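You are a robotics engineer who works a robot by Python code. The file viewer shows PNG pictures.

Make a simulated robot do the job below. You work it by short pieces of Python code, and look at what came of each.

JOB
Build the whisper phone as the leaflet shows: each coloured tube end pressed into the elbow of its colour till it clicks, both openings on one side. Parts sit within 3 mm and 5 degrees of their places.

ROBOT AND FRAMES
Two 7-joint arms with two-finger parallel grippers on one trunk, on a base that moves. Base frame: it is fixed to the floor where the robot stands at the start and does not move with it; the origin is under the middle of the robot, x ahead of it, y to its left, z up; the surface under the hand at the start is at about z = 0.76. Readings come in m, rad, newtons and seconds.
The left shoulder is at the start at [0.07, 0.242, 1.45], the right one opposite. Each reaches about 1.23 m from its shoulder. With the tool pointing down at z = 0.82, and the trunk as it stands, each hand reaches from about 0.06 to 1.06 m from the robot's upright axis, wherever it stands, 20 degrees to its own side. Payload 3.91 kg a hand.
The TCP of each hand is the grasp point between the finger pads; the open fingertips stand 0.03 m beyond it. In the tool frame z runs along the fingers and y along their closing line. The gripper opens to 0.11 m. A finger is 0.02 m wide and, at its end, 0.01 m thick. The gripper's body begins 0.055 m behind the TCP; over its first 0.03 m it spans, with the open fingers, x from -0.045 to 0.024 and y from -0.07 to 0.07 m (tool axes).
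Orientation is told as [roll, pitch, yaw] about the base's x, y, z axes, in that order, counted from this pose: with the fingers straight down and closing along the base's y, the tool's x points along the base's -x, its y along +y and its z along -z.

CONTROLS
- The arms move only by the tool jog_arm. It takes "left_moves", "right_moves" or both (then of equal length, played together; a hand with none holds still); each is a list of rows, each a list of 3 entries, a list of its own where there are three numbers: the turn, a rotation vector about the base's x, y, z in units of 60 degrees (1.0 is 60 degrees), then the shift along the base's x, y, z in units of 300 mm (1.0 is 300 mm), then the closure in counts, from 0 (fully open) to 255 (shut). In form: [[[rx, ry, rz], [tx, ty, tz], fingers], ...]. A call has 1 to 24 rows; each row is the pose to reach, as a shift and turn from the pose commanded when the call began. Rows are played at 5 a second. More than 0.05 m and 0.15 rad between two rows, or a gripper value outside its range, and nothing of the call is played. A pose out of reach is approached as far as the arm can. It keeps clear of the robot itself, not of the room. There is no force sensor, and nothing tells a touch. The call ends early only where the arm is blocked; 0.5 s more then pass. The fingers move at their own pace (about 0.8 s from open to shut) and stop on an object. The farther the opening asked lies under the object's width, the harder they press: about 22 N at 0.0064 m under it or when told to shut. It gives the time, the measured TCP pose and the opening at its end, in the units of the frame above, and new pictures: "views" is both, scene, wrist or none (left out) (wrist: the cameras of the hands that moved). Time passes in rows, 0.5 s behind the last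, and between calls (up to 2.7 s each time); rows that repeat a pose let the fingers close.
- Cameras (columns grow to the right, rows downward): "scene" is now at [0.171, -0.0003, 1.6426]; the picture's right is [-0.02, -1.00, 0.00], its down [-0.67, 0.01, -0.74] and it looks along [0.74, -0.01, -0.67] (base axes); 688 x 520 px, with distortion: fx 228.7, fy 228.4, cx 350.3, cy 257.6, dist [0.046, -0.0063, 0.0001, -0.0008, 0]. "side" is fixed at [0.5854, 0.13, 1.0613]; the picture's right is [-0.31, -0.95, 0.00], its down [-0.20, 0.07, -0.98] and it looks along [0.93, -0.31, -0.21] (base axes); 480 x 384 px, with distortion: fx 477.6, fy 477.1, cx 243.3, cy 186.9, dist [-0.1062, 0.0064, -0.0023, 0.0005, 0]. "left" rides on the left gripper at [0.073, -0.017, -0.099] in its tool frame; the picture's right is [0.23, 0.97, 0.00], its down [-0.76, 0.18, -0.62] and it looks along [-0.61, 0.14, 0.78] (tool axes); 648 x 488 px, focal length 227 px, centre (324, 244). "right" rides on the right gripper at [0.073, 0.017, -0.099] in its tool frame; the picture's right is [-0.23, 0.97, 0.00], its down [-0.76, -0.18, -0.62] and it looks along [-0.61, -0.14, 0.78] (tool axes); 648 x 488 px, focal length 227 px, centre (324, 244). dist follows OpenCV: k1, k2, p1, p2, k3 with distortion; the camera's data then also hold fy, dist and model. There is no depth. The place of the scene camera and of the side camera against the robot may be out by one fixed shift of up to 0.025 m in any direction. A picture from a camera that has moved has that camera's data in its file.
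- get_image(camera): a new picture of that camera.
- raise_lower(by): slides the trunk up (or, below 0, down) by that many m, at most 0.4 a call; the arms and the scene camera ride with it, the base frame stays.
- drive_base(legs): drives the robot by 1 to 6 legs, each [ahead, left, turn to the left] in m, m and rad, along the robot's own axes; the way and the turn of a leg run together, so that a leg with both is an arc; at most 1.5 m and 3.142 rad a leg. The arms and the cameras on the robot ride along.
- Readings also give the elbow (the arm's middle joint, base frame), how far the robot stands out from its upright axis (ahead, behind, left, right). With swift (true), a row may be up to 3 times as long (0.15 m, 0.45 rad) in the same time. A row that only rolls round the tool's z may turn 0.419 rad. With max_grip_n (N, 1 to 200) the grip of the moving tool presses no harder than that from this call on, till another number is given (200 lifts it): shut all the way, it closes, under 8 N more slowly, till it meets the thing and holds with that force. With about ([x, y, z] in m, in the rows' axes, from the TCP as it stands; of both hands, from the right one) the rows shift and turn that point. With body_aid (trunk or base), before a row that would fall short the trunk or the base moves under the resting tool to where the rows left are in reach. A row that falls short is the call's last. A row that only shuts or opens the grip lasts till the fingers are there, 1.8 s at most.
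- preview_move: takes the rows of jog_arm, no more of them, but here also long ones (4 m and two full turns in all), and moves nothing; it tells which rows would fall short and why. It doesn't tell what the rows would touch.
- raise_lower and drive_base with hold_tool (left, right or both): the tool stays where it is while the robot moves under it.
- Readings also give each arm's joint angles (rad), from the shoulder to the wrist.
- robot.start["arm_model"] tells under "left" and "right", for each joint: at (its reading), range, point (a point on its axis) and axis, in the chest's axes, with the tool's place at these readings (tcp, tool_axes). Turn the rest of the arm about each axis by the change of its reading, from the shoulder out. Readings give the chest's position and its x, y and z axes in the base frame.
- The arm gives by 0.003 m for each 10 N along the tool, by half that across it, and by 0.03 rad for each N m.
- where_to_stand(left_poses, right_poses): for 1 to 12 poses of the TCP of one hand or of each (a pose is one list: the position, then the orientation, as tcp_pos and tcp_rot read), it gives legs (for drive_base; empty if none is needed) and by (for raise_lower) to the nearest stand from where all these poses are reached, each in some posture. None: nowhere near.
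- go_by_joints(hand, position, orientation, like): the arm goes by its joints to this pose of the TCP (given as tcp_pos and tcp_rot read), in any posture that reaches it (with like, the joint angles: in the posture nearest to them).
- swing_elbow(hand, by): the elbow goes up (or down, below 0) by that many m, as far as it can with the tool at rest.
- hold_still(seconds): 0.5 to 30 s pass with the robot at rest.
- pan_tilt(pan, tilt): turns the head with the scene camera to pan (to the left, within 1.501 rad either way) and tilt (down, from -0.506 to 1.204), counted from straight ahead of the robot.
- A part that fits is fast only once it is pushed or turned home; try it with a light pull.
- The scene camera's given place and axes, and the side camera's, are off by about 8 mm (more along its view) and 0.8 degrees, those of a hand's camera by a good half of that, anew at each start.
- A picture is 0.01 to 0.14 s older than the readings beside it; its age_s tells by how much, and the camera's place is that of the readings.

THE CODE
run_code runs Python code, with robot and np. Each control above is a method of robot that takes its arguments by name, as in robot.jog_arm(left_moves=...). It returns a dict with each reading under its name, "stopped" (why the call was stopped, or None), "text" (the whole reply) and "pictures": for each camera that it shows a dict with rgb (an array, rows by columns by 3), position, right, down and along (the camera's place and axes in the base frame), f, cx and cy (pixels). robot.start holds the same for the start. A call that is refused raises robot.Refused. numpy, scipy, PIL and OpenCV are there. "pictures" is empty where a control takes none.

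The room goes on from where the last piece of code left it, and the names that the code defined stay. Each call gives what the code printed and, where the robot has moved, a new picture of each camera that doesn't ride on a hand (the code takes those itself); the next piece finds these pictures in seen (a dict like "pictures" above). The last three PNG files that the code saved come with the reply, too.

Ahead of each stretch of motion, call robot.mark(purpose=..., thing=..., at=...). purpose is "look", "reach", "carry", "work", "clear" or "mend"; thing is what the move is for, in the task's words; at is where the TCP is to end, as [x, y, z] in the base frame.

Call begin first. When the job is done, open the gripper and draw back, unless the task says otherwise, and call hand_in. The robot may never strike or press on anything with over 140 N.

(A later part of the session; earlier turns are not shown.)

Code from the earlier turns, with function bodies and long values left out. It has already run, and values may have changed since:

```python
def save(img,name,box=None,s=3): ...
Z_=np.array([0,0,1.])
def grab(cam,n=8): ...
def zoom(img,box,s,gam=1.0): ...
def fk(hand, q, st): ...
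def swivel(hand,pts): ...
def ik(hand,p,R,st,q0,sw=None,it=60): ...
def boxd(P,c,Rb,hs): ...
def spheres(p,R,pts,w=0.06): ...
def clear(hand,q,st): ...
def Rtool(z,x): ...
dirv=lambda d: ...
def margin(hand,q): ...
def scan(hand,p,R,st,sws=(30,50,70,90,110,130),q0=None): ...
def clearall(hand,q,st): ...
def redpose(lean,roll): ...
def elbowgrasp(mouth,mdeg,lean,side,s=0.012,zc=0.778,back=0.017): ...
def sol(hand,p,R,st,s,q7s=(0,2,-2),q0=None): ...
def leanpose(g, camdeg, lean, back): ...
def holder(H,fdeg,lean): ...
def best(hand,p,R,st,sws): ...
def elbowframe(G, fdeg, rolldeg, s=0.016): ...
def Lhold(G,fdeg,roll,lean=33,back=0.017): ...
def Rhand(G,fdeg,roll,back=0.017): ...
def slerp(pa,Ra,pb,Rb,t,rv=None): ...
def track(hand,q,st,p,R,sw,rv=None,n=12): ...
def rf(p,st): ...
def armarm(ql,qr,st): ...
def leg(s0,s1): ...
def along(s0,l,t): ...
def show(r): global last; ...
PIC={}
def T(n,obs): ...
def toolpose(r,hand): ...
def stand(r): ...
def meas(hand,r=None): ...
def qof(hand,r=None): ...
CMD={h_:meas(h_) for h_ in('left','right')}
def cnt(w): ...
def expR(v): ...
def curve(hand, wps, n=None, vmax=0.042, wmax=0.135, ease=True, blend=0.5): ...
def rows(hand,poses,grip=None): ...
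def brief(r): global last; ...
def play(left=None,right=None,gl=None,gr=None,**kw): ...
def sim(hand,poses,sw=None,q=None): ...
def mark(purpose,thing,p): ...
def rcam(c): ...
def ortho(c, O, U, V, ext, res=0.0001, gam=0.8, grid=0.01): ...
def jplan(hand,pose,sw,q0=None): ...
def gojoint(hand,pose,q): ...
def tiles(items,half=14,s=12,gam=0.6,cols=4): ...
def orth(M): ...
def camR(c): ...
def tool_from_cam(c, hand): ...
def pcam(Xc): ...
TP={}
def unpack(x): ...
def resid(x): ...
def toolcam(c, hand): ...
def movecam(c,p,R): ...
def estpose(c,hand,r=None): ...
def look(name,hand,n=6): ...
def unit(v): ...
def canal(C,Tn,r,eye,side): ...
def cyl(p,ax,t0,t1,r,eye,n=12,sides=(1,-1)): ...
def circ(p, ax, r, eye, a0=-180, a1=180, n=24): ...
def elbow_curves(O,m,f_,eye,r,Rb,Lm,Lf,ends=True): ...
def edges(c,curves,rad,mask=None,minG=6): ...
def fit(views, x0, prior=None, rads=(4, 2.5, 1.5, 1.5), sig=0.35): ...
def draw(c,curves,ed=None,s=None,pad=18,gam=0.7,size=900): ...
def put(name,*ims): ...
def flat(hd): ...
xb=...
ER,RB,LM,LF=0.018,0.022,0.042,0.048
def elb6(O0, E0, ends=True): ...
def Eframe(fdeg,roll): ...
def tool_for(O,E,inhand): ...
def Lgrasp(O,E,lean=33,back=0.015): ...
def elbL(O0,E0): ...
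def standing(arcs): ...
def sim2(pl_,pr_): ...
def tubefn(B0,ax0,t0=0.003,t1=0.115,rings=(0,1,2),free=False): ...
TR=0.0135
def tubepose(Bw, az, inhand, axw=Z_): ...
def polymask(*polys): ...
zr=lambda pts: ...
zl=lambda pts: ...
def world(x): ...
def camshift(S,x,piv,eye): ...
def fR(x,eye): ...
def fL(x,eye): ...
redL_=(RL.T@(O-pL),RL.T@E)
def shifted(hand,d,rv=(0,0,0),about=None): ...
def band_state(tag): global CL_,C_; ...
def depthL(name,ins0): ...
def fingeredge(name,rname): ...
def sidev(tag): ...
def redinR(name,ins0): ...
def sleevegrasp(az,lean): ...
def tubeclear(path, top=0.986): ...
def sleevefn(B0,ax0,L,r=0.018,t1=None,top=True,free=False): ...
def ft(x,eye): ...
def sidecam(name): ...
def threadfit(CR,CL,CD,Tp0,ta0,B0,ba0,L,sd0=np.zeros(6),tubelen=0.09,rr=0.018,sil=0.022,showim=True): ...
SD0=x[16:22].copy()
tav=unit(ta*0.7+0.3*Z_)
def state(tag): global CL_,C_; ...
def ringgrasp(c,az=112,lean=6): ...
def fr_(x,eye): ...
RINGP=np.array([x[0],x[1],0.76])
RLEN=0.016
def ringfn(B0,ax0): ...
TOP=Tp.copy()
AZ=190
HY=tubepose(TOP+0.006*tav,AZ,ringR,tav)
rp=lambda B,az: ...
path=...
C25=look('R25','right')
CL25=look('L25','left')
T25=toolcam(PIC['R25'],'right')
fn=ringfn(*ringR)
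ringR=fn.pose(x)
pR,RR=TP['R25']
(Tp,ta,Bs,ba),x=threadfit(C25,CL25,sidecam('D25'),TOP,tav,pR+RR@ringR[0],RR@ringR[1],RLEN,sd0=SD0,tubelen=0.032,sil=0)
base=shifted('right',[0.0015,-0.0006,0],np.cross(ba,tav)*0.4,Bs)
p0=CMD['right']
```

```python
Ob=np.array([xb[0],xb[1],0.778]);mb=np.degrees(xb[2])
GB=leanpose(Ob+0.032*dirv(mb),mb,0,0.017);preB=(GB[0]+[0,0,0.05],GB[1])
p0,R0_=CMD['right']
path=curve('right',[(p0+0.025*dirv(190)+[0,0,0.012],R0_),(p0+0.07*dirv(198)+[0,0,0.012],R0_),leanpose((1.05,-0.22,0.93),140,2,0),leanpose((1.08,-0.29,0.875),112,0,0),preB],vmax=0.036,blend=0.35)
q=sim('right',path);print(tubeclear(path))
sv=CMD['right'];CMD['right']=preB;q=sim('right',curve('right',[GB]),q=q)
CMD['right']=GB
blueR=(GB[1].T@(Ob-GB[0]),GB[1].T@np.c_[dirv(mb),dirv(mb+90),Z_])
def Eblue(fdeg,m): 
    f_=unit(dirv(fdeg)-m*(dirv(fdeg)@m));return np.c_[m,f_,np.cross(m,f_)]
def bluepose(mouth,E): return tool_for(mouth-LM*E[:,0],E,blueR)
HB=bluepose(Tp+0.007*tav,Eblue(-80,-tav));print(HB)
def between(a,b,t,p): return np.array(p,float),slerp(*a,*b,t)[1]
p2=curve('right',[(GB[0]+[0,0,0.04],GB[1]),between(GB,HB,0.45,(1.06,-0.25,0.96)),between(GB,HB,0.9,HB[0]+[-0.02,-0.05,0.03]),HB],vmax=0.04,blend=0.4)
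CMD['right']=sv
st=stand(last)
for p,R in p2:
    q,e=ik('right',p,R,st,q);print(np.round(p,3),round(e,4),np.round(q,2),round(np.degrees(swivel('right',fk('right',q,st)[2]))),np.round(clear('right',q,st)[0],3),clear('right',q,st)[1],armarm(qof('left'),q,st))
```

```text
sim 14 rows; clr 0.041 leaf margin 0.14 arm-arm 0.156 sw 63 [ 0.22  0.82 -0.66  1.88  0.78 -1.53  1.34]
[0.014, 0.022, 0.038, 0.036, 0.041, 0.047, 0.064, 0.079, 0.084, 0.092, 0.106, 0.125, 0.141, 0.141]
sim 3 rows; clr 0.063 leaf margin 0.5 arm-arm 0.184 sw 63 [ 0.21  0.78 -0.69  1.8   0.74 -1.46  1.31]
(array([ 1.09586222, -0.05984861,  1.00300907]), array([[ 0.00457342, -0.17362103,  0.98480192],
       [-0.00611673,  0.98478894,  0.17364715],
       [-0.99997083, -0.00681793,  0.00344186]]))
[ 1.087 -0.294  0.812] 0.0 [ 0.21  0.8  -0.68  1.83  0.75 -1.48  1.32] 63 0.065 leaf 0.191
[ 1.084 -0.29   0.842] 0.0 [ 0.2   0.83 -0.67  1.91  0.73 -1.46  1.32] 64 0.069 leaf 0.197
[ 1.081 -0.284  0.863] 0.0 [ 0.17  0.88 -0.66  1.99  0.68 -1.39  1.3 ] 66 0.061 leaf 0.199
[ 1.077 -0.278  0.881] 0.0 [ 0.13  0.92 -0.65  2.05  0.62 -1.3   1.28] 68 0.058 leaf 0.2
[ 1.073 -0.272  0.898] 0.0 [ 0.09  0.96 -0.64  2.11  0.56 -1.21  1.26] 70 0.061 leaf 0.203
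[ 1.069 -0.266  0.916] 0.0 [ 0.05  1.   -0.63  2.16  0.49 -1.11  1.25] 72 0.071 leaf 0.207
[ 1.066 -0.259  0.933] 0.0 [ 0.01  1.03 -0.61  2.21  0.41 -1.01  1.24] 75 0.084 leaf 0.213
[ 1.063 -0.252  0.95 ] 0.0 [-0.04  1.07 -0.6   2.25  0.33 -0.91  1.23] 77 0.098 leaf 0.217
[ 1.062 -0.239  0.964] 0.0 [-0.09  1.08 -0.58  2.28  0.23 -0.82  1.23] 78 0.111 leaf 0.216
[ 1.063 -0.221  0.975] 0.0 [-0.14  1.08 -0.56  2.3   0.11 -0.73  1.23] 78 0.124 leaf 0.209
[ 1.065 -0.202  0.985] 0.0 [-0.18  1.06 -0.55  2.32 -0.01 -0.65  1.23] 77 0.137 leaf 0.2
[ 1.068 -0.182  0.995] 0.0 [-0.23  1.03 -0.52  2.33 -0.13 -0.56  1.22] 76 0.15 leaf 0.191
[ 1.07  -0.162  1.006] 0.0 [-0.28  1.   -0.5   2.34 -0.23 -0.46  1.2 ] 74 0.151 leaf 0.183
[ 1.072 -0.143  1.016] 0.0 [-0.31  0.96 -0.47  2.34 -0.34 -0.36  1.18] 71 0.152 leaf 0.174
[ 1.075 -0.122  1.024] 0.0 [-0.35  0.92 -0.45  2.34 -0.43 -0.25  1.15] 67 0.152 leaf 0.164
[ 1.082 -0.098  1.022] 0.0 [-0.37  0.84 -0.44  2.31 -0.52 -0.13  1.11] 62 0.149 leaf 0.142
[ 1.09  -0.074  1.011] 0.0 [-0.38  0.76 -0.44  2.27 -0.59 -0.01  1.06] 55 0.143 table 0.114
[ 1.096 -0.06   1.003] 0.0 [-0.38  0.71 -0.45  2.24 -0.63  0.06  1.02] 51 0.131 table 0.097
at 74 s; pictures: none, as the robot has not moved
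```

```python
print(robot.preview_move(right_moves=rows('right',path))['text'])
mark('reach','blue elbow',GB[0])
play(right=[CMD['right']]+path,gr=cnt(0.056))
C28=look('R28','right');CL28=look('L28','left');PIC['D28']=grab('side',8)
def flat2(x,eye):
    m=dirv(np.degrees(x[2]));return elbow_curves(np.array([x[0],x[1],0.778+x[3]]),m,-np.cross(m,Z_),eye,ER,RB+0.0008,LM,LF)
xb2,ED=fit([(C28,flat2,None)],[xb[0],xb[1],xb[2],0],prior=[.005,.005,.05,.001],rads=(5,3,2,1.5));print(np.degrees(xb2[2]))
put('o.png',draw(C28,flat2(xb2,C28['position']),ED[0],size=800,pad=40),zoom(CL28['f32'],(280,0,430,290),3,0.7))
```

```text
every row is in reach
t 77.5 stopped: None stand [ 0.785  0.31  -0.598  1.452]
  left [ 1.113  -0.0442  0.8601] err [ 0.3 -1.  -0.1] [-0.04 -0.18 -0.16] w 0.0353 q [ 0.127  0.396 -1.194  1.581 -2.532 -0.932 -0.394] sw 33 clr 0.027 table
  right [ 1.0858 -0.2929  0.8449] err [-0.9  1.1 -0.1] [ 0.22 -0.11 -0.22] w 0.0563 q [ 0.218  0.829 -0.653  1.902  0.78  -1.529  1.353] sw 63 clr 0.069 leaf
["right joints allow a turn about the tool's z of: [2.618, -4.712]"]
fit n 82 rms px 0.34 x(mm) [ 1.09720e+03 -3.20970e+02  1.89691e+03 -1.32000e+00] sd [0.09 0.19 2.93 0.28]
108.68497120910664
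at 78 s; pictures: scene, side, o.png
```

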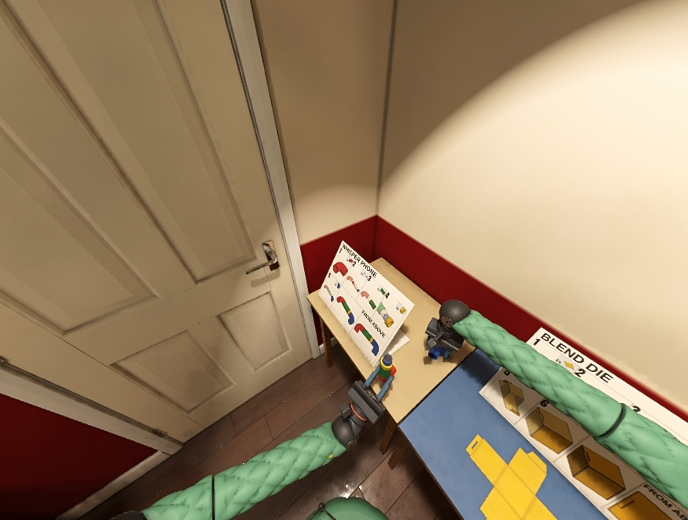

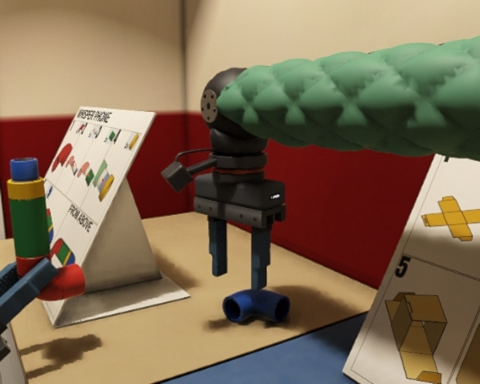

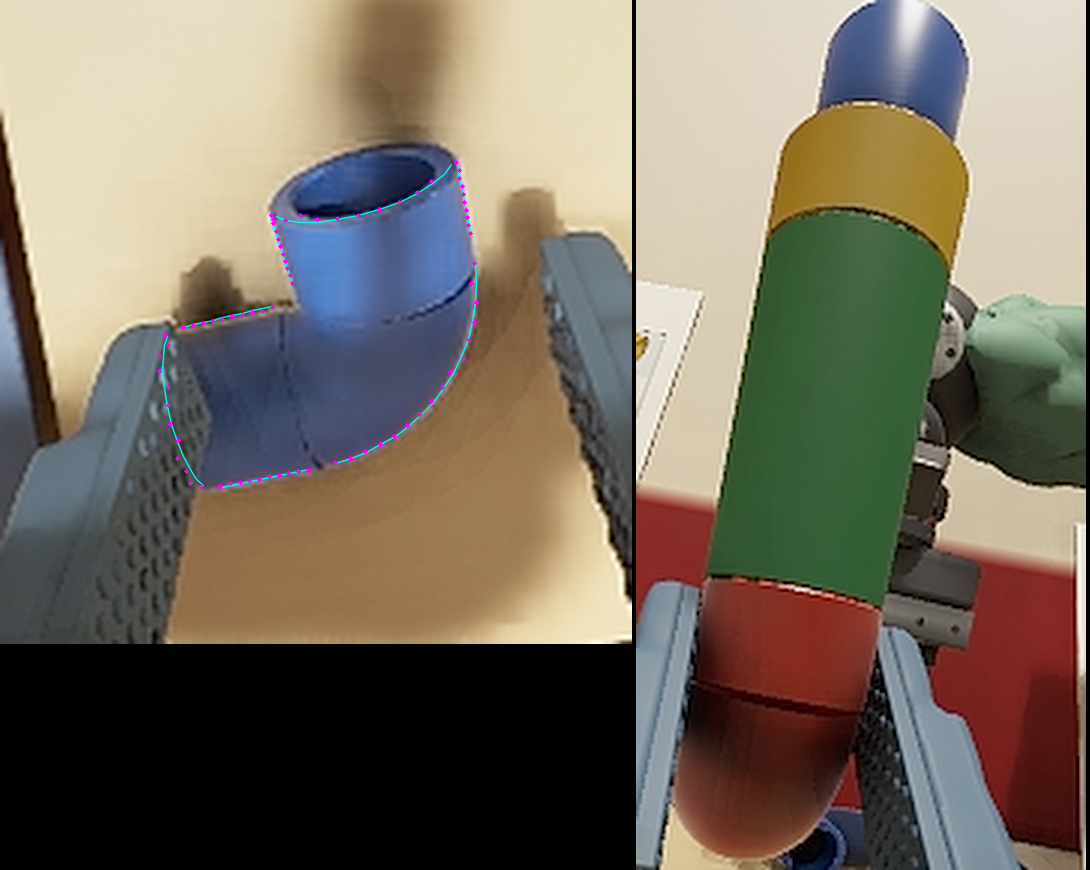

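```python
def bluecurves(O,m,f_,eye,sock=True):
    S=elbow_curves(O,m,f_,eye,ER,RB+0.0008,LM,LF,ends=False)
    if not sock: S=[S[0],S[3],S[4]]
    return S+circ(O+LM*m,m,ER,eye,105,255,20)
def flat2(x,eye):
    m=dirv(np.degrees(x[2]));return bluecurves(np.array([x[0],x[1],0.778+x[3]]),m,-np.cross(m,Z_),eye)
xb2,ED=fit([(C28,flat2,None)],[1.0968,-0.3228,xb[2],0],prior=[.005,.005,.05,.0007],rads=(3,2,1.5));print(np.degrees(xb2[2]))
put('o.png',draw(C28,flat2(xb2,C28['position']),ED[0],size=800,pad=20))
print(CMD['right'][0]-TP['R28'][0])
```

```text
fit n 80 rms px 0.27 x(mm) [1096.83 -323.   1867.37   -2.28] sd [0.12 0.13 3.66 0.33]
106.99216564450529
[ 0.00156693 -0.00114915  0.0004686 ]
at 78 s; pictures: o.png
```

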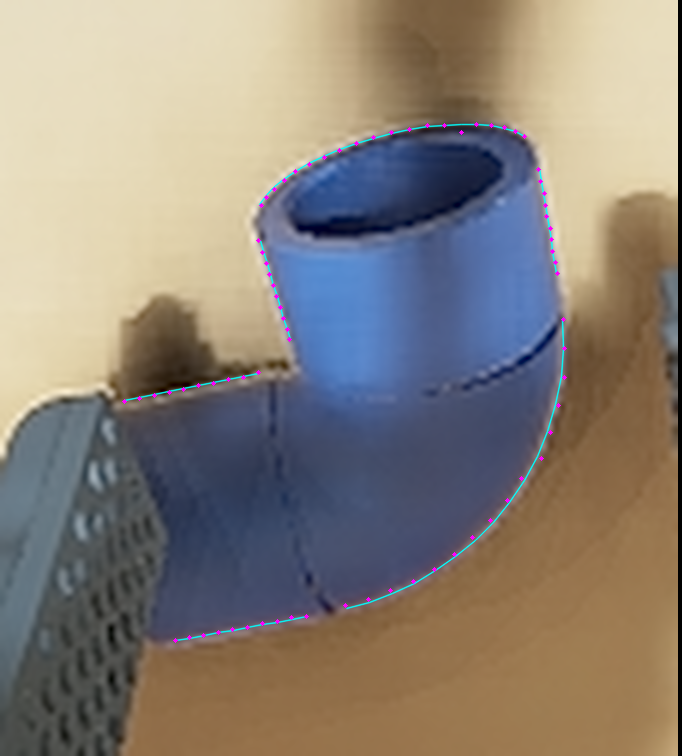

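```python
xb3,_=fit([(C28,flat2,None)],[1.0966,-0.322,xb2[2],0],prior=[.005,.005,.05,.00005],rads=(2,1.5))
Ob=np.array([xb3[0],xb3[1],0.778]);mb=107.2
GB=leanpose(Ob+0.032*dirv(mb),mb,0,0.017);d=CMD['right'][0]-TP['R28'][0]
GBc=(GB[0]+d*[0.8,0.8,0],GB[1]);print(GBc[0]-CMD['right'][0])
path=curve('right',[(GBc[0]+[0,0,0.026],GBc[1]),GBc],vmax=0.015,blend=0.3)
play(right=path)
C29=look('R29','right');T29=toolcam(PIC['R29'],'right');p,R=TP['R29']
def blue6(O0,E0,sock=True):
    def fn(x,eye):
        E=expR(x[3:6])@E0;return bluecurves(O0+x[:3],E[:,0],E[:,1],eye,sock)
    return fn
O0=R.T@(Ob-p);E0=R.T@np.c_[dirv(mb),dirv(mb+90),Z_];print(O0)
fn=blue6(O0,E0);x,ED=fit([(T29,fn,None)],np.zeros(6),prior=[.003,.003,.0003,.003,.003,.02],rads=(3,2,1.5))
print('O',O0+x[:3],'mouth',O0+x[:3]+LM*(expR(x[3:6])@E0)[:,0])
put('o.png',draw(T29,fn(x,T29['position']),ED[0],size=900,pad=35))
```

```text
fit n 80 rms px 0.36 x(mm) [ 1.09618e+03 -3.22420e+02  1.84738e+03 -3.00000e-02] sd [0.1  0.1  3.44 0.05]
[ 0.00124489  0.00122387 -0.05      ]
t 78.8 stopped: None stand [ 0.785  0.31  -0.598  1.452]
  left [ 1.1132 -0.0444  0.8599] err [ 0.5 -1.2 -0.3] [0.16 0.01 0.03] w 0.0353 q [ 0.127  0.396 -1.194  1.58  -2.532 -0.93  -0.394] sw 34 clr 0.026 table
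  right [ 1.0887 -0.2913  0.7958] err [0.8 1.5 0.8] [ 0.29 -0.15  0.08] w 0.0563 q [ 0.202  0.791 -0.677  1.82   0.737 -1.464  1.321] sw 63 clr 0.068 leaf
["right joints allow a turn about the tool's z of: [2.618, -4.712]"]
[-0.03164809 -0.00157137  0.01756863]
fit n 79 rms px 0.33 x(mm) [-1.48  1.13  0.52 -1.6   2.1  13.94] sd [0.12 0.13 0.2  2.69 2.88 4.53]
O [-0.03313041 -0.00044453  0.0180846 ] mouth [0.00886447 0.00021081 0.01811418]
at 79 s; pictures: scene, side, o.png
```

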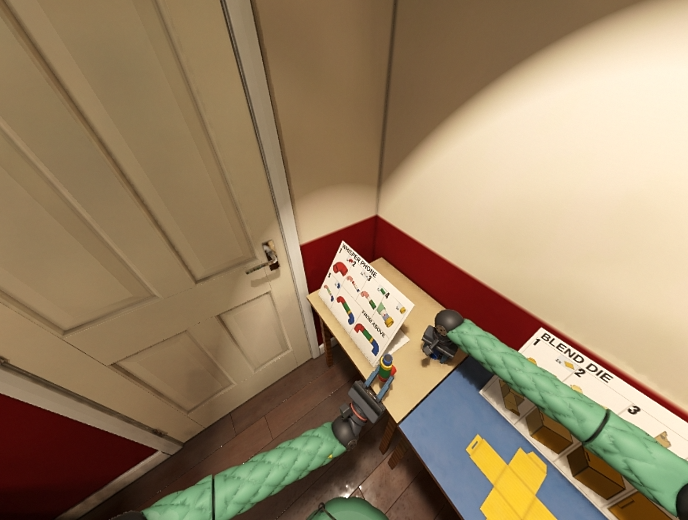

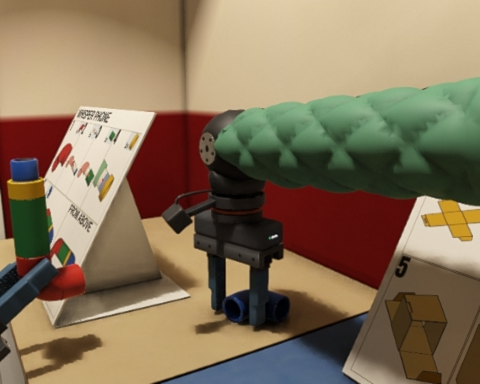

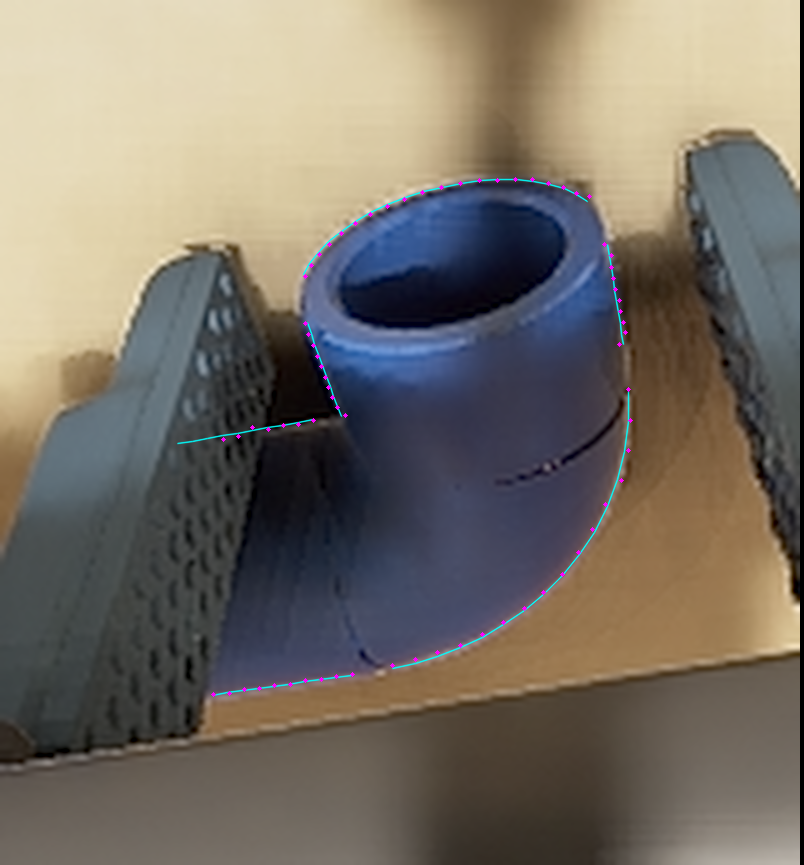

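```python
O1,E1=O0+x[:3]+[0.001,0,0],expR(x[3:6])@E0
pn=(CMD['right'][0]-0.001*CMD['right'][1][:,0],CMD['right'][1])
play(right=[pn,pn],gr=[cnt(0.048),255])
C30=look('R30','right');T30=toolcam(PIC['R30'],'right')
def blueheld(O0,E0):
    def fn(x,eye):
        E=expR(x[3:6])@E0;Mo=O0+LM*E0[:,0]+x[:3];m,f_=E[:,0],E[:,1];O=Mo-LM*m
        S=elbow_curves(O,m,f_,eye,ER,RB+0.0008,LM,LF,ends=False)
        return [S[0][5:]]+[max(S[3:5],key=lambda s:-(s@m).mean())]+circ(Mo,m,ER,eye,115,245,20)+circ(Mo,m,x[6],eye,-170,170,40)
    return fn
fn=blueheld(O1,E1);x,ED=fit([(T30,fn,None)],[0,0,0,0,0,0,0.0143],prior=[.002,.002,.0004,.005,.005,.02,.001],rads=(3,2,1.5))
Eb=expR(x[3:6])@E1;Mb=O1+LM*E1[:,0]+x[:3];print('mouth',Mb,np.round(Eb,4));RIN=x[6]
put('o.png',draw(T30,fn(x,T30['position']),ED[0],size=900,pad=35))
```

```text
t 79.8 stopped: None stand [ 0.785  0.31  -0.598  1.452]
  left [ 1.1132 -0.0444  0.86  ] err [ 0.5 -1.2 -0.2] [ 0.05 -0.04 -0.02] w 0.0353 q [ 0.127  0.396 -1.194  1.58  -2.532 -0.93  -0.394] sw 34 clr 0.026 table
  right [ 1.0881 -0.2925  0.7942] err [-0.1  1.2 -0.8] [0.13 0.16 0.08] w 0.0352 q [ 0.206  0.789 -0.679  1.817  0.735 -1.47   1.319] sw 63 clr 0.067 leaf
["right joints allow a turn about the tool's z of: [2.618, -4.712]"]
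fit n 83 rms px 0.38 x(mm) [-0.54 -0.31 -0.1   0.99 14.08  1.35 13.59] sd [0.15 0.08 0.26 4.29 3.09 4.49 0.07]
mouth [ 9.31996901e-03 -9.43302696e-05  1.80185788e-02] [[ 0.9998  0.0169 -0.0134]
 [ 0.017  -0.9999  0.0031]
 [-0.0134 -0.0033 -0.9999]]
at 80 s; pictures: scene, side, o.png
```

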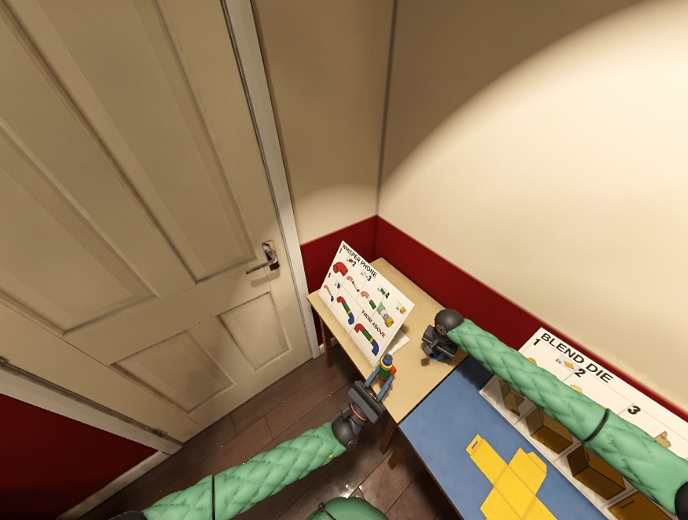

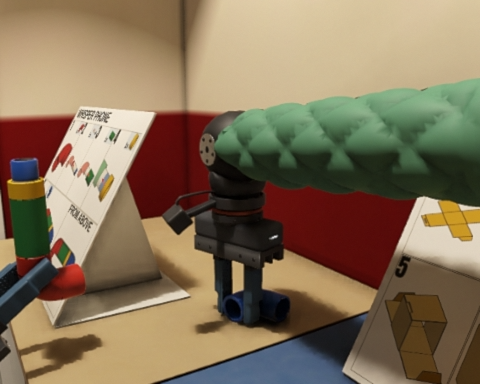

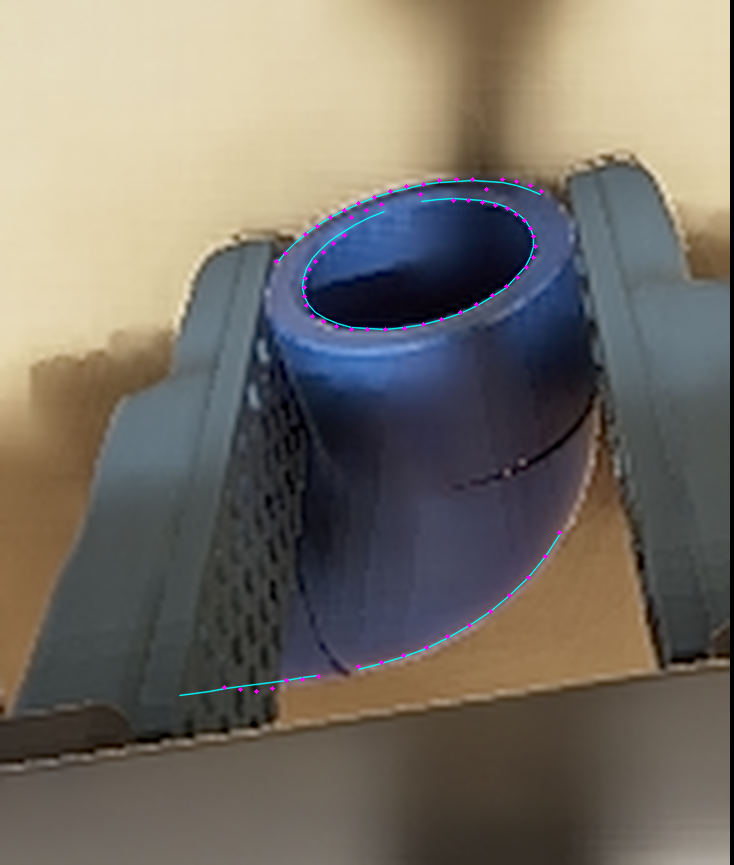

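```python
blueR=(np.array([0.0096-LM,0,0.0177]),np.diag([1.,-1,-1]))
az=[]
for nm in('R21','R22','R25','R26','R27'):
    c=movecam(toolcam(PIC[nm],'right'),*TP[nm])
    def fn(x,eye):
        f_=dirv(np.degrees(x[3]));O=np.array([1.1145,-0.057,0.8425])+x[:3]
        return cyl(O,f_,0.030,LF-.002,ER,eye,8)+circ(O+LF*f_,f_,ER,eye,-70,70,14)
    x,_=fit([(c,fn,None)],[0,0,0,np.radians(-80)],prior=[.001,.002,.002,.05],rads=(3,2,1.5));az.append(np.degrees(x[3]))
print(az,[np.degrees(np.arctan2(*(TP[k][1]@redL_[1][:,1])[1::-1])) for k in('L28','L27','L25')])
FAZ=-80.0
TOP=np.array([1.1135,-0.0567,0.9855])
HB=bluepose(TOP+0.007*tav,Eblue(FAZ,-tav));g0=CMD['right']
path=curve('right',[(g0[0]+[0,0,0.04],g0[1]),between(g0,HB,0.45,(1.06,-0.25,0.96)),between(g0,HB,0.93,HB[0]+[-0.018,-0.04,0.028]),HB],vmax=0.04,blend=0.35)
sim('right',path);print([np.round(p+R@(blueR[0]+[LM,0,0])-TOP,3).tolist() for p,R in path][-5:])
print(robot.preview_move(right_moves=rows('right',path))['text'])
```

```text
fit n 34 rms px 0.35 x(mm) [ 8.00000e-01 -1.40000e+00 -5.85000e+00 -1.37276e+03] sd [ 0.57  0.2   1.41 10.38]
fit n 34 rms px 0.26 x(mm) [-6.00000e-02  4.30000e-01 -4.70000e-01 -1.37081e+03] sd [0.46 0.15 0.74 9.25]
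fit n 34 rms px 0.3 x(mm) [ 9.40000e-01 -1.74000e+00 -5.40000e+00 -1.38515e+03] sd [ 0.58  0.29  1.21 11.19]
fit n 33 rms px 0.34 x(mm) [ 9.20000e-01 -1.42000e+00 -3.89000e+00 -1.36709e+03] sd [ 0.63  0.32  1.29 11.97]
fit n 34 rms px 0.26 x(mm) [    1.49    -1.63    -4.51 -1384.2 ] sd [ 0.54  0.26  0.94 10.48]
[np.float64(-78.65311443901203), np.float64(-78.54168590688066), np.float64(-79.3635278663533), np.float64(-78.3284100191995), np.float64(-79.30886790984152)] [np.float64(-80.13881845985958), np.float64(-80.02643698388788), np.float64(-79.9538130861971)]
sim 18 rows; clr 0.057 leaf margin 0.18 arm-arm 0.095 sw 51 [-0.38  0.71 -0.45  2.24 -0.63  0.06  1.02]
[[-0.026, -0.082, 0.012], [-0.022, -0.062, 0.022], [-0.016, -0.038, 0.025], [-0.006, -0.013, 0.016], [-0.0, 0.0, 0.007]]
every row is in reach
at 80 s; pictures: scene, side
```

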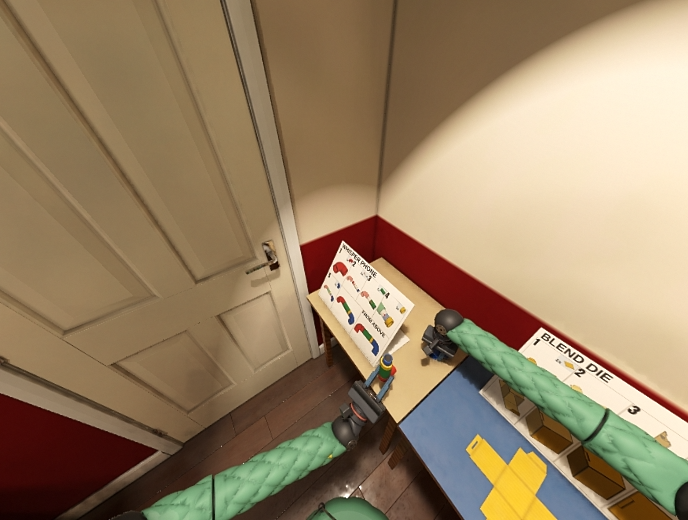

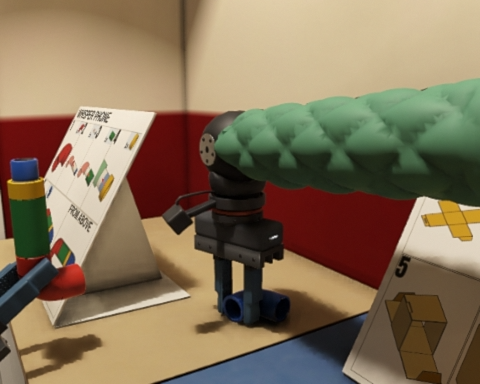

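```python
FAZ=-79.5
HB=bluepose(TOP+0.008*tav,Eblue(FAZ,-tav))
path=curve('right',[(g0[0]+[0,0,0.04],g0[1]),between(g0,HB,0.45,(1.06,-0.25,0.965)),between(g0,HB,0.95,HB[0]+[-0.012,-0.028,0.032]),HB],vmax=0.036,blend=0.3)
print(len(path),[np.round(p+R@(blueR[0]+[LM,0,0])-TOP,3).tolist() for p,R in path][-5:])
mark('carry','blue elbow (to the blue tube end)',HB[0])
play(right=path)
C31=look('R31','right');CL31=look('L31','left');PIC['D31']=grab('side',8)
save(C31['rgb'],'r.png',s=2)
put('o2.png',zoom(C31['f32'],(240,0,420,300),3,0.6),zoom(CL31['f32'],(300,0,430,230),4,0.6))
```

```text
18 [[-0.022, -0.077, 0.015], [-0.018, -0.056, 0.026], [-0.012, -0.033, 0.032], [-0.005, -0.01, 0.019], [-0.0, 0.0, 0.008]]
t 83.9 stopped: None stand [ 0.782  0.313 -0.598  1.447]
  left [ 1.1132 -0.0444  0.86  ] err [ 0.5 -1.2 -0.2] [ 0.05 -0.04 -0.02] w 0.0353 q [ 0.129  0.394 -1.192  1.58  -2.531 -0.929 -0.394] sw 34 clr 0.024 table
  right [ 1.0947 -0.0583  1.0036] err [-1.4  1.5  0.6] [-0.09  0.02 -0.19] w 0.0349 q [-0.377  0.73  -0.447  2.257 -0.562  0.051  0.962] sw 52 clr 0.135 table
["right joints allow a turn about the tool's z of: [3.84, -4.712]"]
at 84 s; pictures: scene, side, r.png, o2.png
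```

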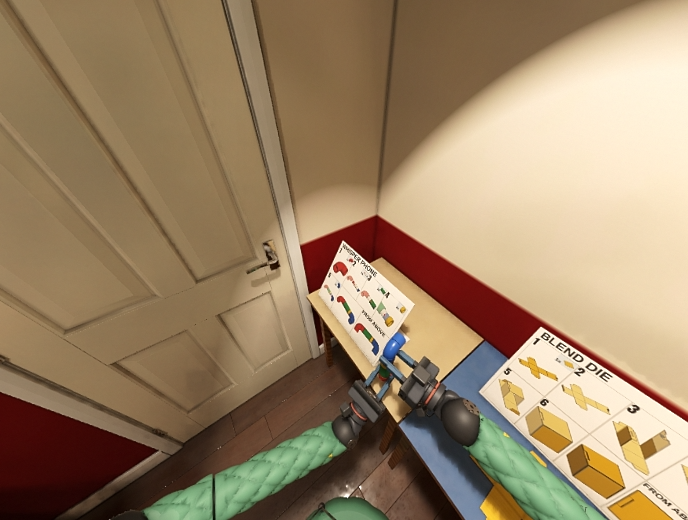

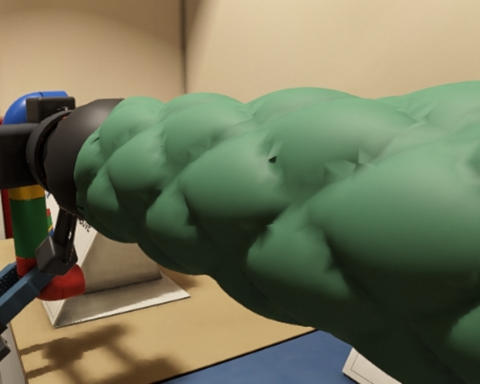

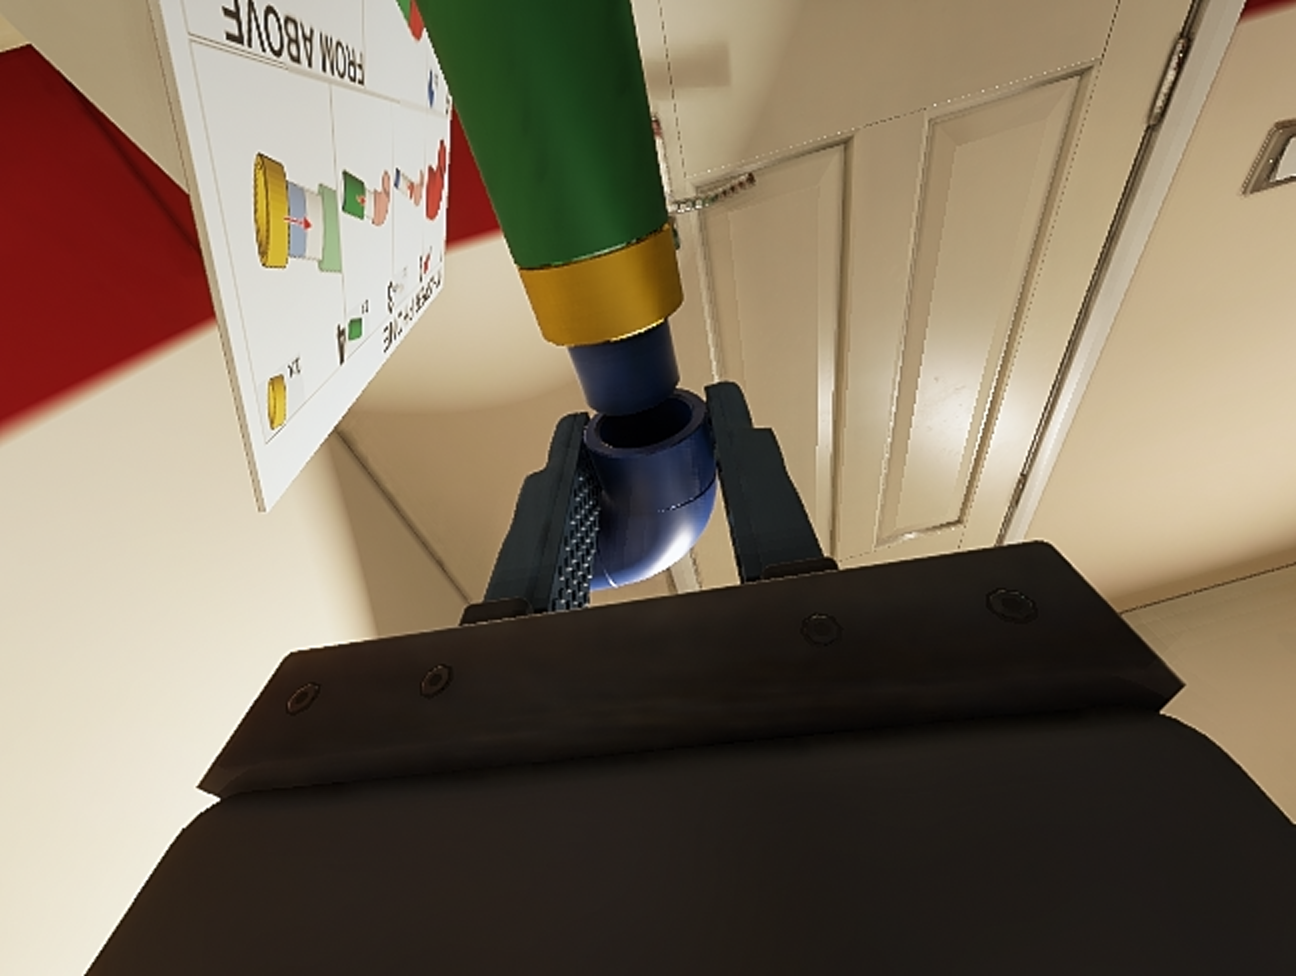

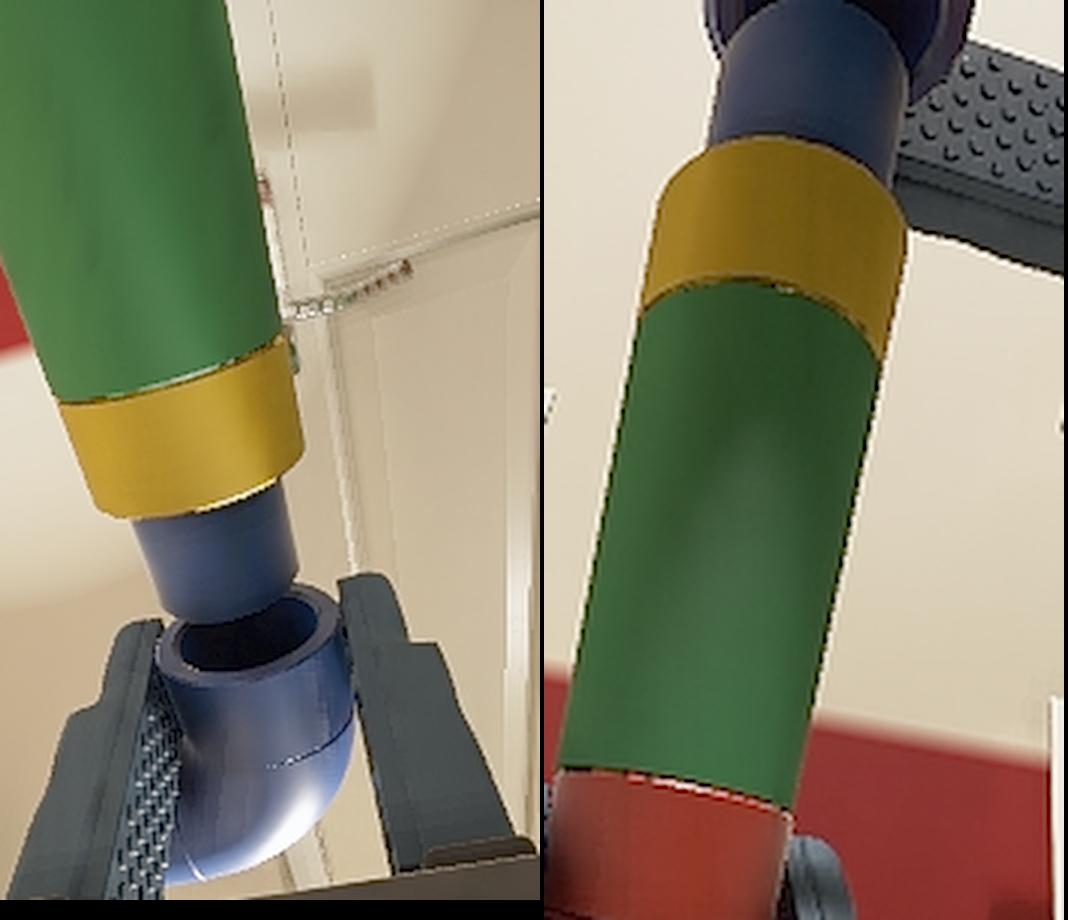

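```python
pR,RR=TP['R31'];Mb0=pR+RR@(blueR[0]+[LM,0,0]);Eb0=RR@blueR[1]
def Wb(x): return TOP+x[:3],unit(tav+[x[3],x[4],0]),Mb0+x[5:8],expR(x[8:11])@Eb0
def common(x,eye):
    Tp,ta,Mb,E=Wb(x)
    S=cyl(Tp,ta,-0.0135,-0.003,TR,eye,10)+cyl(Tp+[x[17],x[18],0],ta,-0.088,-0.041,ER,eye,20)+cyl(Tp+[x[19],x[20],0],ta,-0.036,-0.024,ER,eye,8)
    return S,Tp,ta,Mb,E
def fR(x,eye):
    S,Tp,ta,Mb,E=common(x,eye);m=E[:,0]
    S+=circ(Tp,ta,TR,eye,-60,60,14)+circ(Mb,m,0.0138,eye,-100,100,24)+circ(Mb,m,ER,eye,100,130,6)+circ(Mb,m,ER,eye,-130,-100,6)
    S+=[elbow_curves(Mb-LM*m,m,E[:,1],eye,ER,RB+0.0008,LM,LF,ends=False)[0][3:]]
    return S
def fL(x,eye):
    S,Tp,ta,Mb,E=common(x,eye);m=E[:,0]
    S+=circ(Tp,ta,TR,eye,35,70,6)+circ(Tp,ta,TR,eye,-70,-35,6)+circ(Mb,m,ER,eye,92,118,8)+circ(Mb,m,ER,eye,-118,-92,8)
    return camshift(S,x[11:17],TOP,eye)
x,ED=fit([(C31,fR,None),(CL31,fL,None)],np.zeros(21),prior=[.003]*3+[.008]*2+[.0007]*3+[.004]*3+[.002]*3+[.004]*3+[.0005]*4,rads=(5,3,1.8,1.2))
Tp,ta,Mb,E=Wb(x);gap=(Mb-Tp)@ta;off=Mb-Tp-gap*ta
print('top',Tp,'ta',ta,'mouth',Mb,'-m',-E[:,0],'gap',gap,'off',off*1e3,'f az',np.degrees(np.arctan2(E[1,1],E[0,1])))
put('o.png',draw(C31,fR(x,C31['position']),ED[0],size=1200,gam=0.5),draw(CL31,fL(x,CL31['position']),ED[1],size=1200,gam=0.5))
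```

```text
fit n 246 rms px 0.29 x(mm) [ 0.2   0.29 -0.59 -3.24 -5.27 -0.36 -0.2  -0.12  3.71  5.25 -0.37  1.6
 -0.78 -0.81  1.28 -1.18  0.02  0.26 -0.16  0.37  0.17] sd [0.16 0.07 0.1  3.22 2.33 0.18 0.06 0.12 2.95 2.36 3.84 0.16 0.26 0.27
 3.54 2.64 4.   0.13 0.14 0.08 0.09]
top [ 1.1136967  -0.05640557  0.98490796] ta [-7.81734857e-03  8.44896772e-04  9.99969087e-01] mouth [ 1.11244224 -0.05540477  0.99415908] -m [0.00124387 0.00426475 0.99999013] gap 0.009261493742757735 off [-1.18206264  0.99298087 -0.01007987] f az -79.65936533789795
at 84 s; pictures: o.png
```

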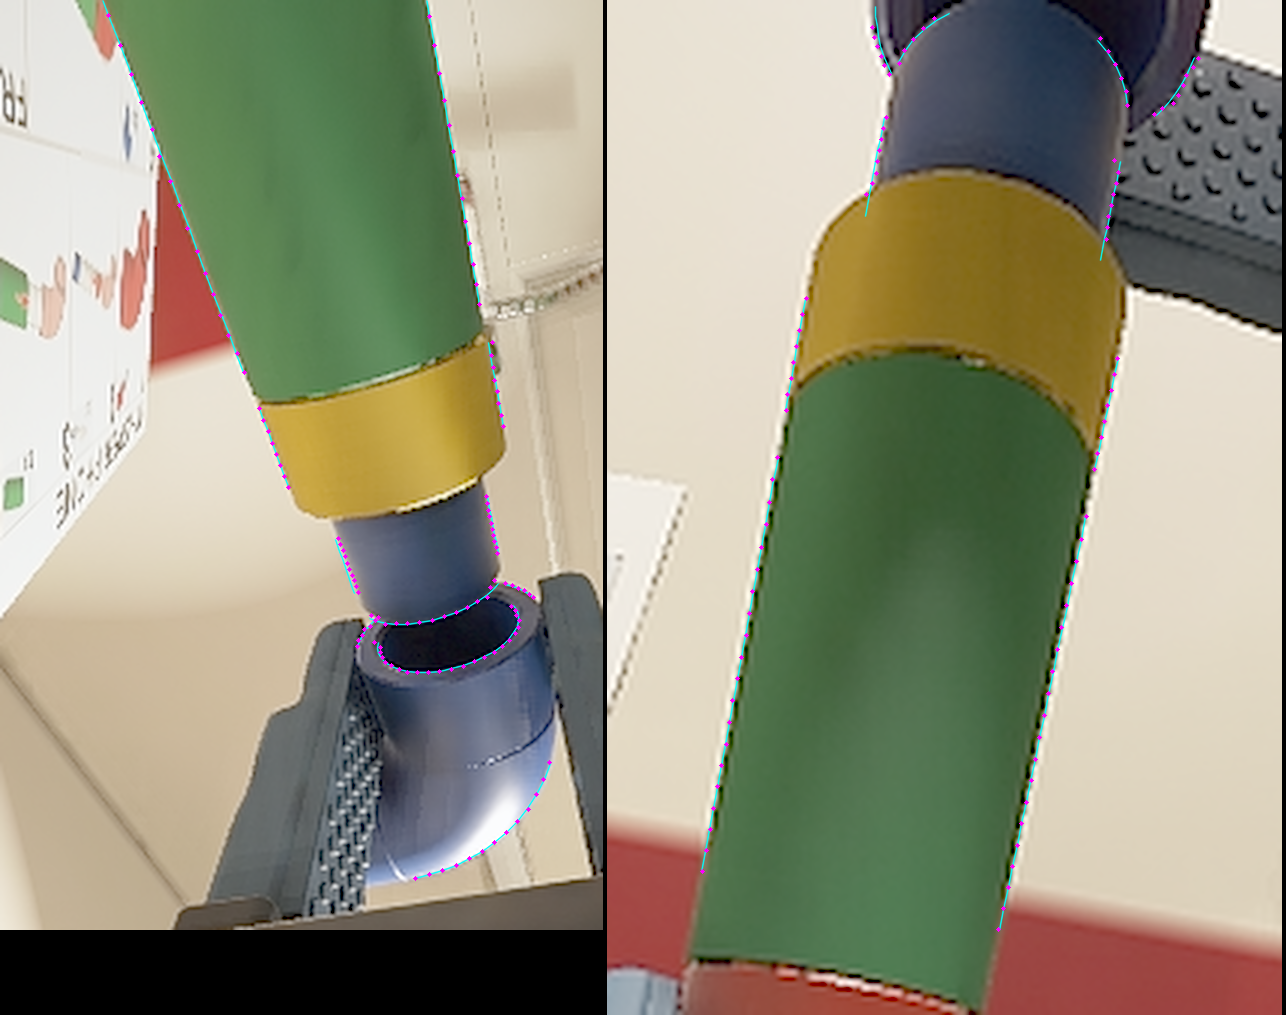

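```python
X31=x.copy();tb=unit(ta+tav)
base=shifted('right',-off,np.cross(-E[:,0],tb)*0.6,Mb)
mark('work','blue elbow (press it onto the blue tube end)',base[0]-0.034*tb)
play(right=[(base[0]-d*tb,base[1]) for d in(0.002,0.005,0.008,0.011,0.0145)])
def state2(tag):
    global C_,CL_
    C_=look('R'+tag,'right');CL_=look('L'+tag,'left');PIC['D'+tag]=grab('side',6)
    put('o.png',zoom(C_['f32'],(240,90,390,300),4,0.55),zoom(CL_['f32'],(280,0,430,290),3,0.55),zoom(PIC['D'+tag]['f32'],(0,80,100,320),4,0.6))
state2('32');print(sidev('31'),sidev('32'))
```

```text
t 85.2 stopped: None stand [ 0.782  0.313 -0.598  1.447]
  left [ 1.1131 -0.0443  0.86  ] err [ 0.4 -1.1 -0.2] [ 0.1  -0.03  0.04] w 0.0353 q [ 0.129  0.394 -1.192  1.58  -2.531 -0.929 -0.394] sw 34 clr 0.024 table
  right [ 1.0967 -0.061   0.9883] err [-0.5 -0.2 -0.2] [ 0.01  0.29 -0.02] w 0.0349 q [-0.379  0.707 -0.443  2.224 -0.564  0.079  0.951] sw 51 clr 0.12 table
["right joints allow a turn about the tool's z of: [3.84, -4.712]"]
[146.5 299.3] [141.22 299.35]
at 85 s; pictures: scene, side, o.png
```

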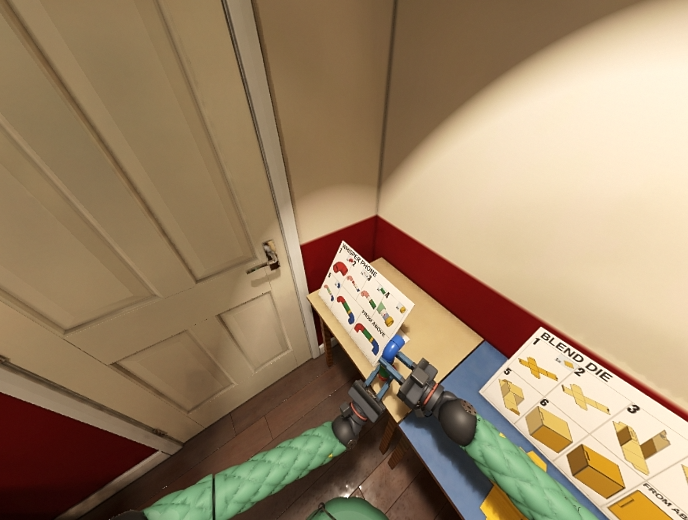

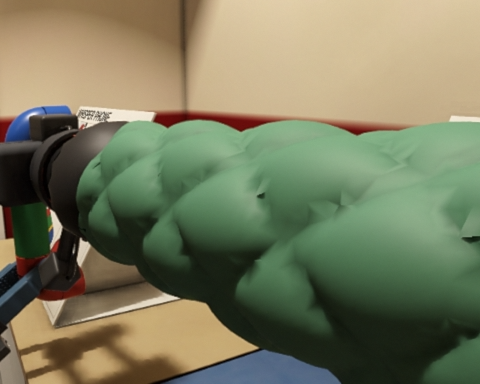

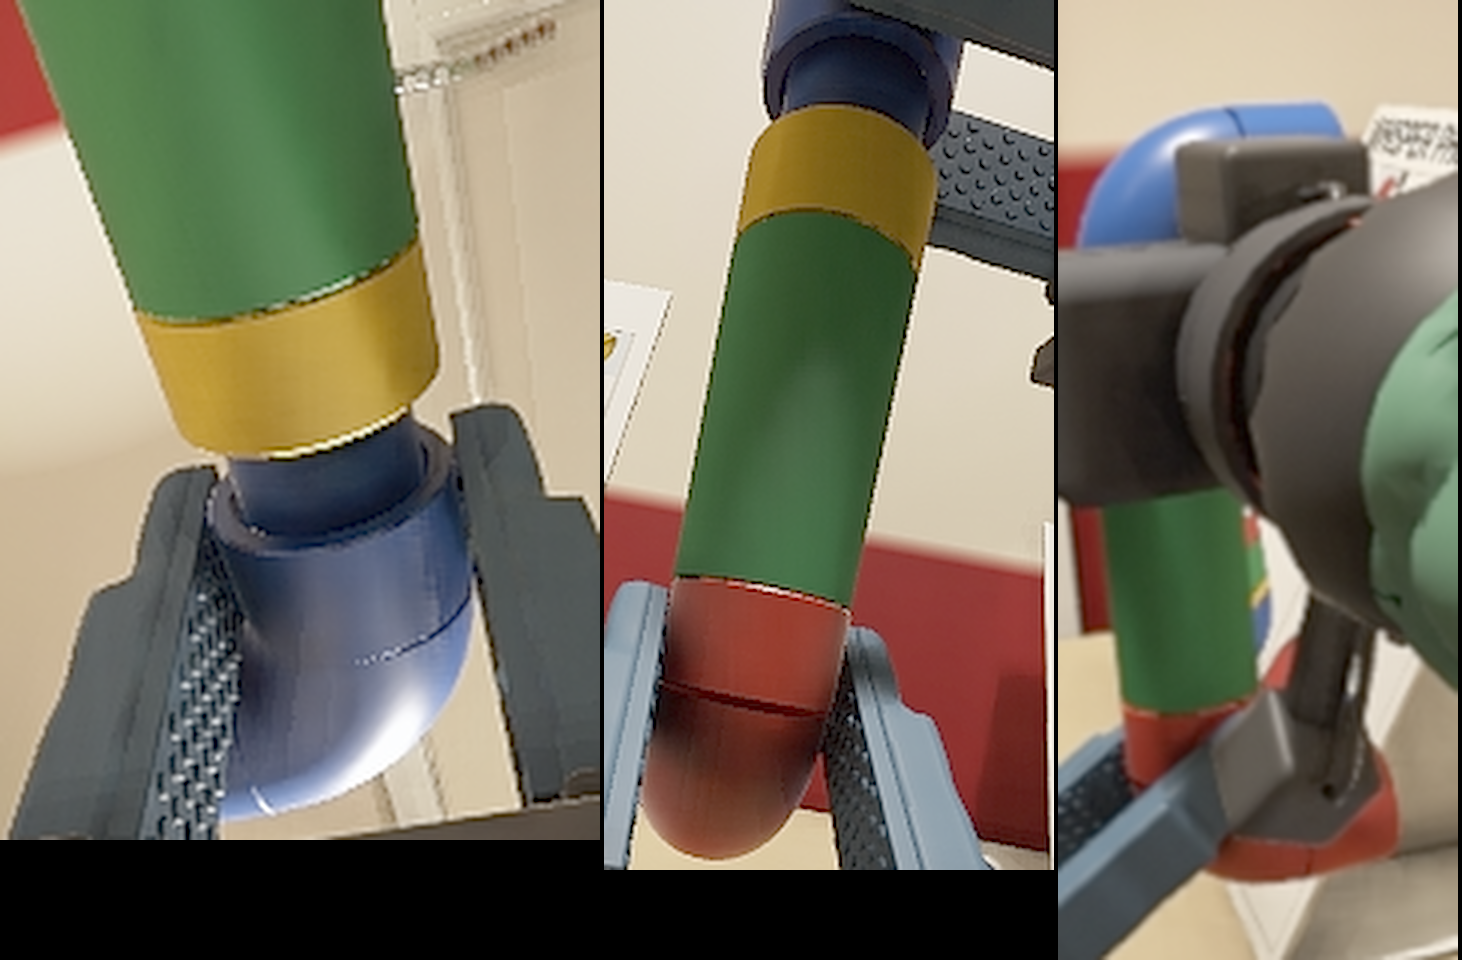

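```python
p0=CMD['right']
play(right=[(p0[0]-d*tb,p0[1]) for d in(0.003,0.0065,0.010,0.013,0.016,0.0185,0.021)])
state2('33')
def ringgap(name,g0):
    # distance from the blue mouth to the ring's far (sleeve side) edge, in the right hand's camera
    T_=toolcam(PIC[name],'right');pR,RR=TP['R31'];Tp,ta,Mb,E=Wb(X31);M_=RR.T@(Mb-pR);ax=unit(RR.T@(-ta)+[1,0,0])
    def fn(x,eye):
        c=M_+x[0]*ax+[0,x[1],x[2]];a2=unit(ax+[0,x[3],0])
        return circ(c,a2,ER,eye,-60,60,16)+cyl(c,a2,0.003,0.05,ER,eye,16)+circ(M_+x[4]*ax-0.020*ax,ax,ER,eye,20,65,6)
    return fit([(T_,fn,None)],[g0,0,0,0,0],prior=[.004,.002,.0004,.01,.003],rads=(4,2.5,1.5))[0][0]
for nm,g0 in(('R31',0.047),('R32',0.0325),('R33',0.018)): ringgap(nm,g0)
depthL('L32',0.02);depthL('L33',0.02);print(sidev('32'),sidev('33'))
```

```text
t 87.0 stopped: None stand [ 0.783  0.313 -0.597  1.45 ]
  left [ 1.1125 -0.0425  0.8566] err [-0.2  0.7 -3.6] [0.73 0.06 0.16] w 0.0353 q [ 0.127  0.394 -1.194  1.573 -2.529 -0.927 -0.393] sw 34 clr 0.023 table
  right [ 1.0973 -0.0604  0.9716] err [-0.1  0.5  4.1] [ 0.64 -0.27  0.1 ] w 0.0349 q [-0.396  0.665 -0.421  2.183 -0.616  0.138  0.984] sw 49 clr 0.102 table
["right joints allow a turn about the tool's z of: [3.84, -4.538]"]
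fit n 50 rms px 0.32 x(mm) [46.52 -1.21  0.88  5.6  -0.53] sd [0.05 0.07 0.18 2.66 0.15]
fit n 57 rms px 0.2 x(mm) [31.05  0.67 -0.6  -1.98 -0.56] sd [0.07 0.06 0.16 1.94 0.15]
fit n 57 rms px 0.3 x(mm) [18.62  0.18 -0.64 -1.   -0.78] sd [0.11 0.07 0.18 2.23 0.15]
fit n 22 rms px 0.24 x(mm) [ 0.44 20.    0.   -0.87] sd [0.05 6.   2.   0.28]
fit n 22 rms px 0.29 x(mm) [ 0.46 20.    0.   -0.78] sd [0.06 6.   2.   0.3 ]
[141.22 299.35] [159.39 309.54]
at 87 s; pictures: scene, side, o.png
```

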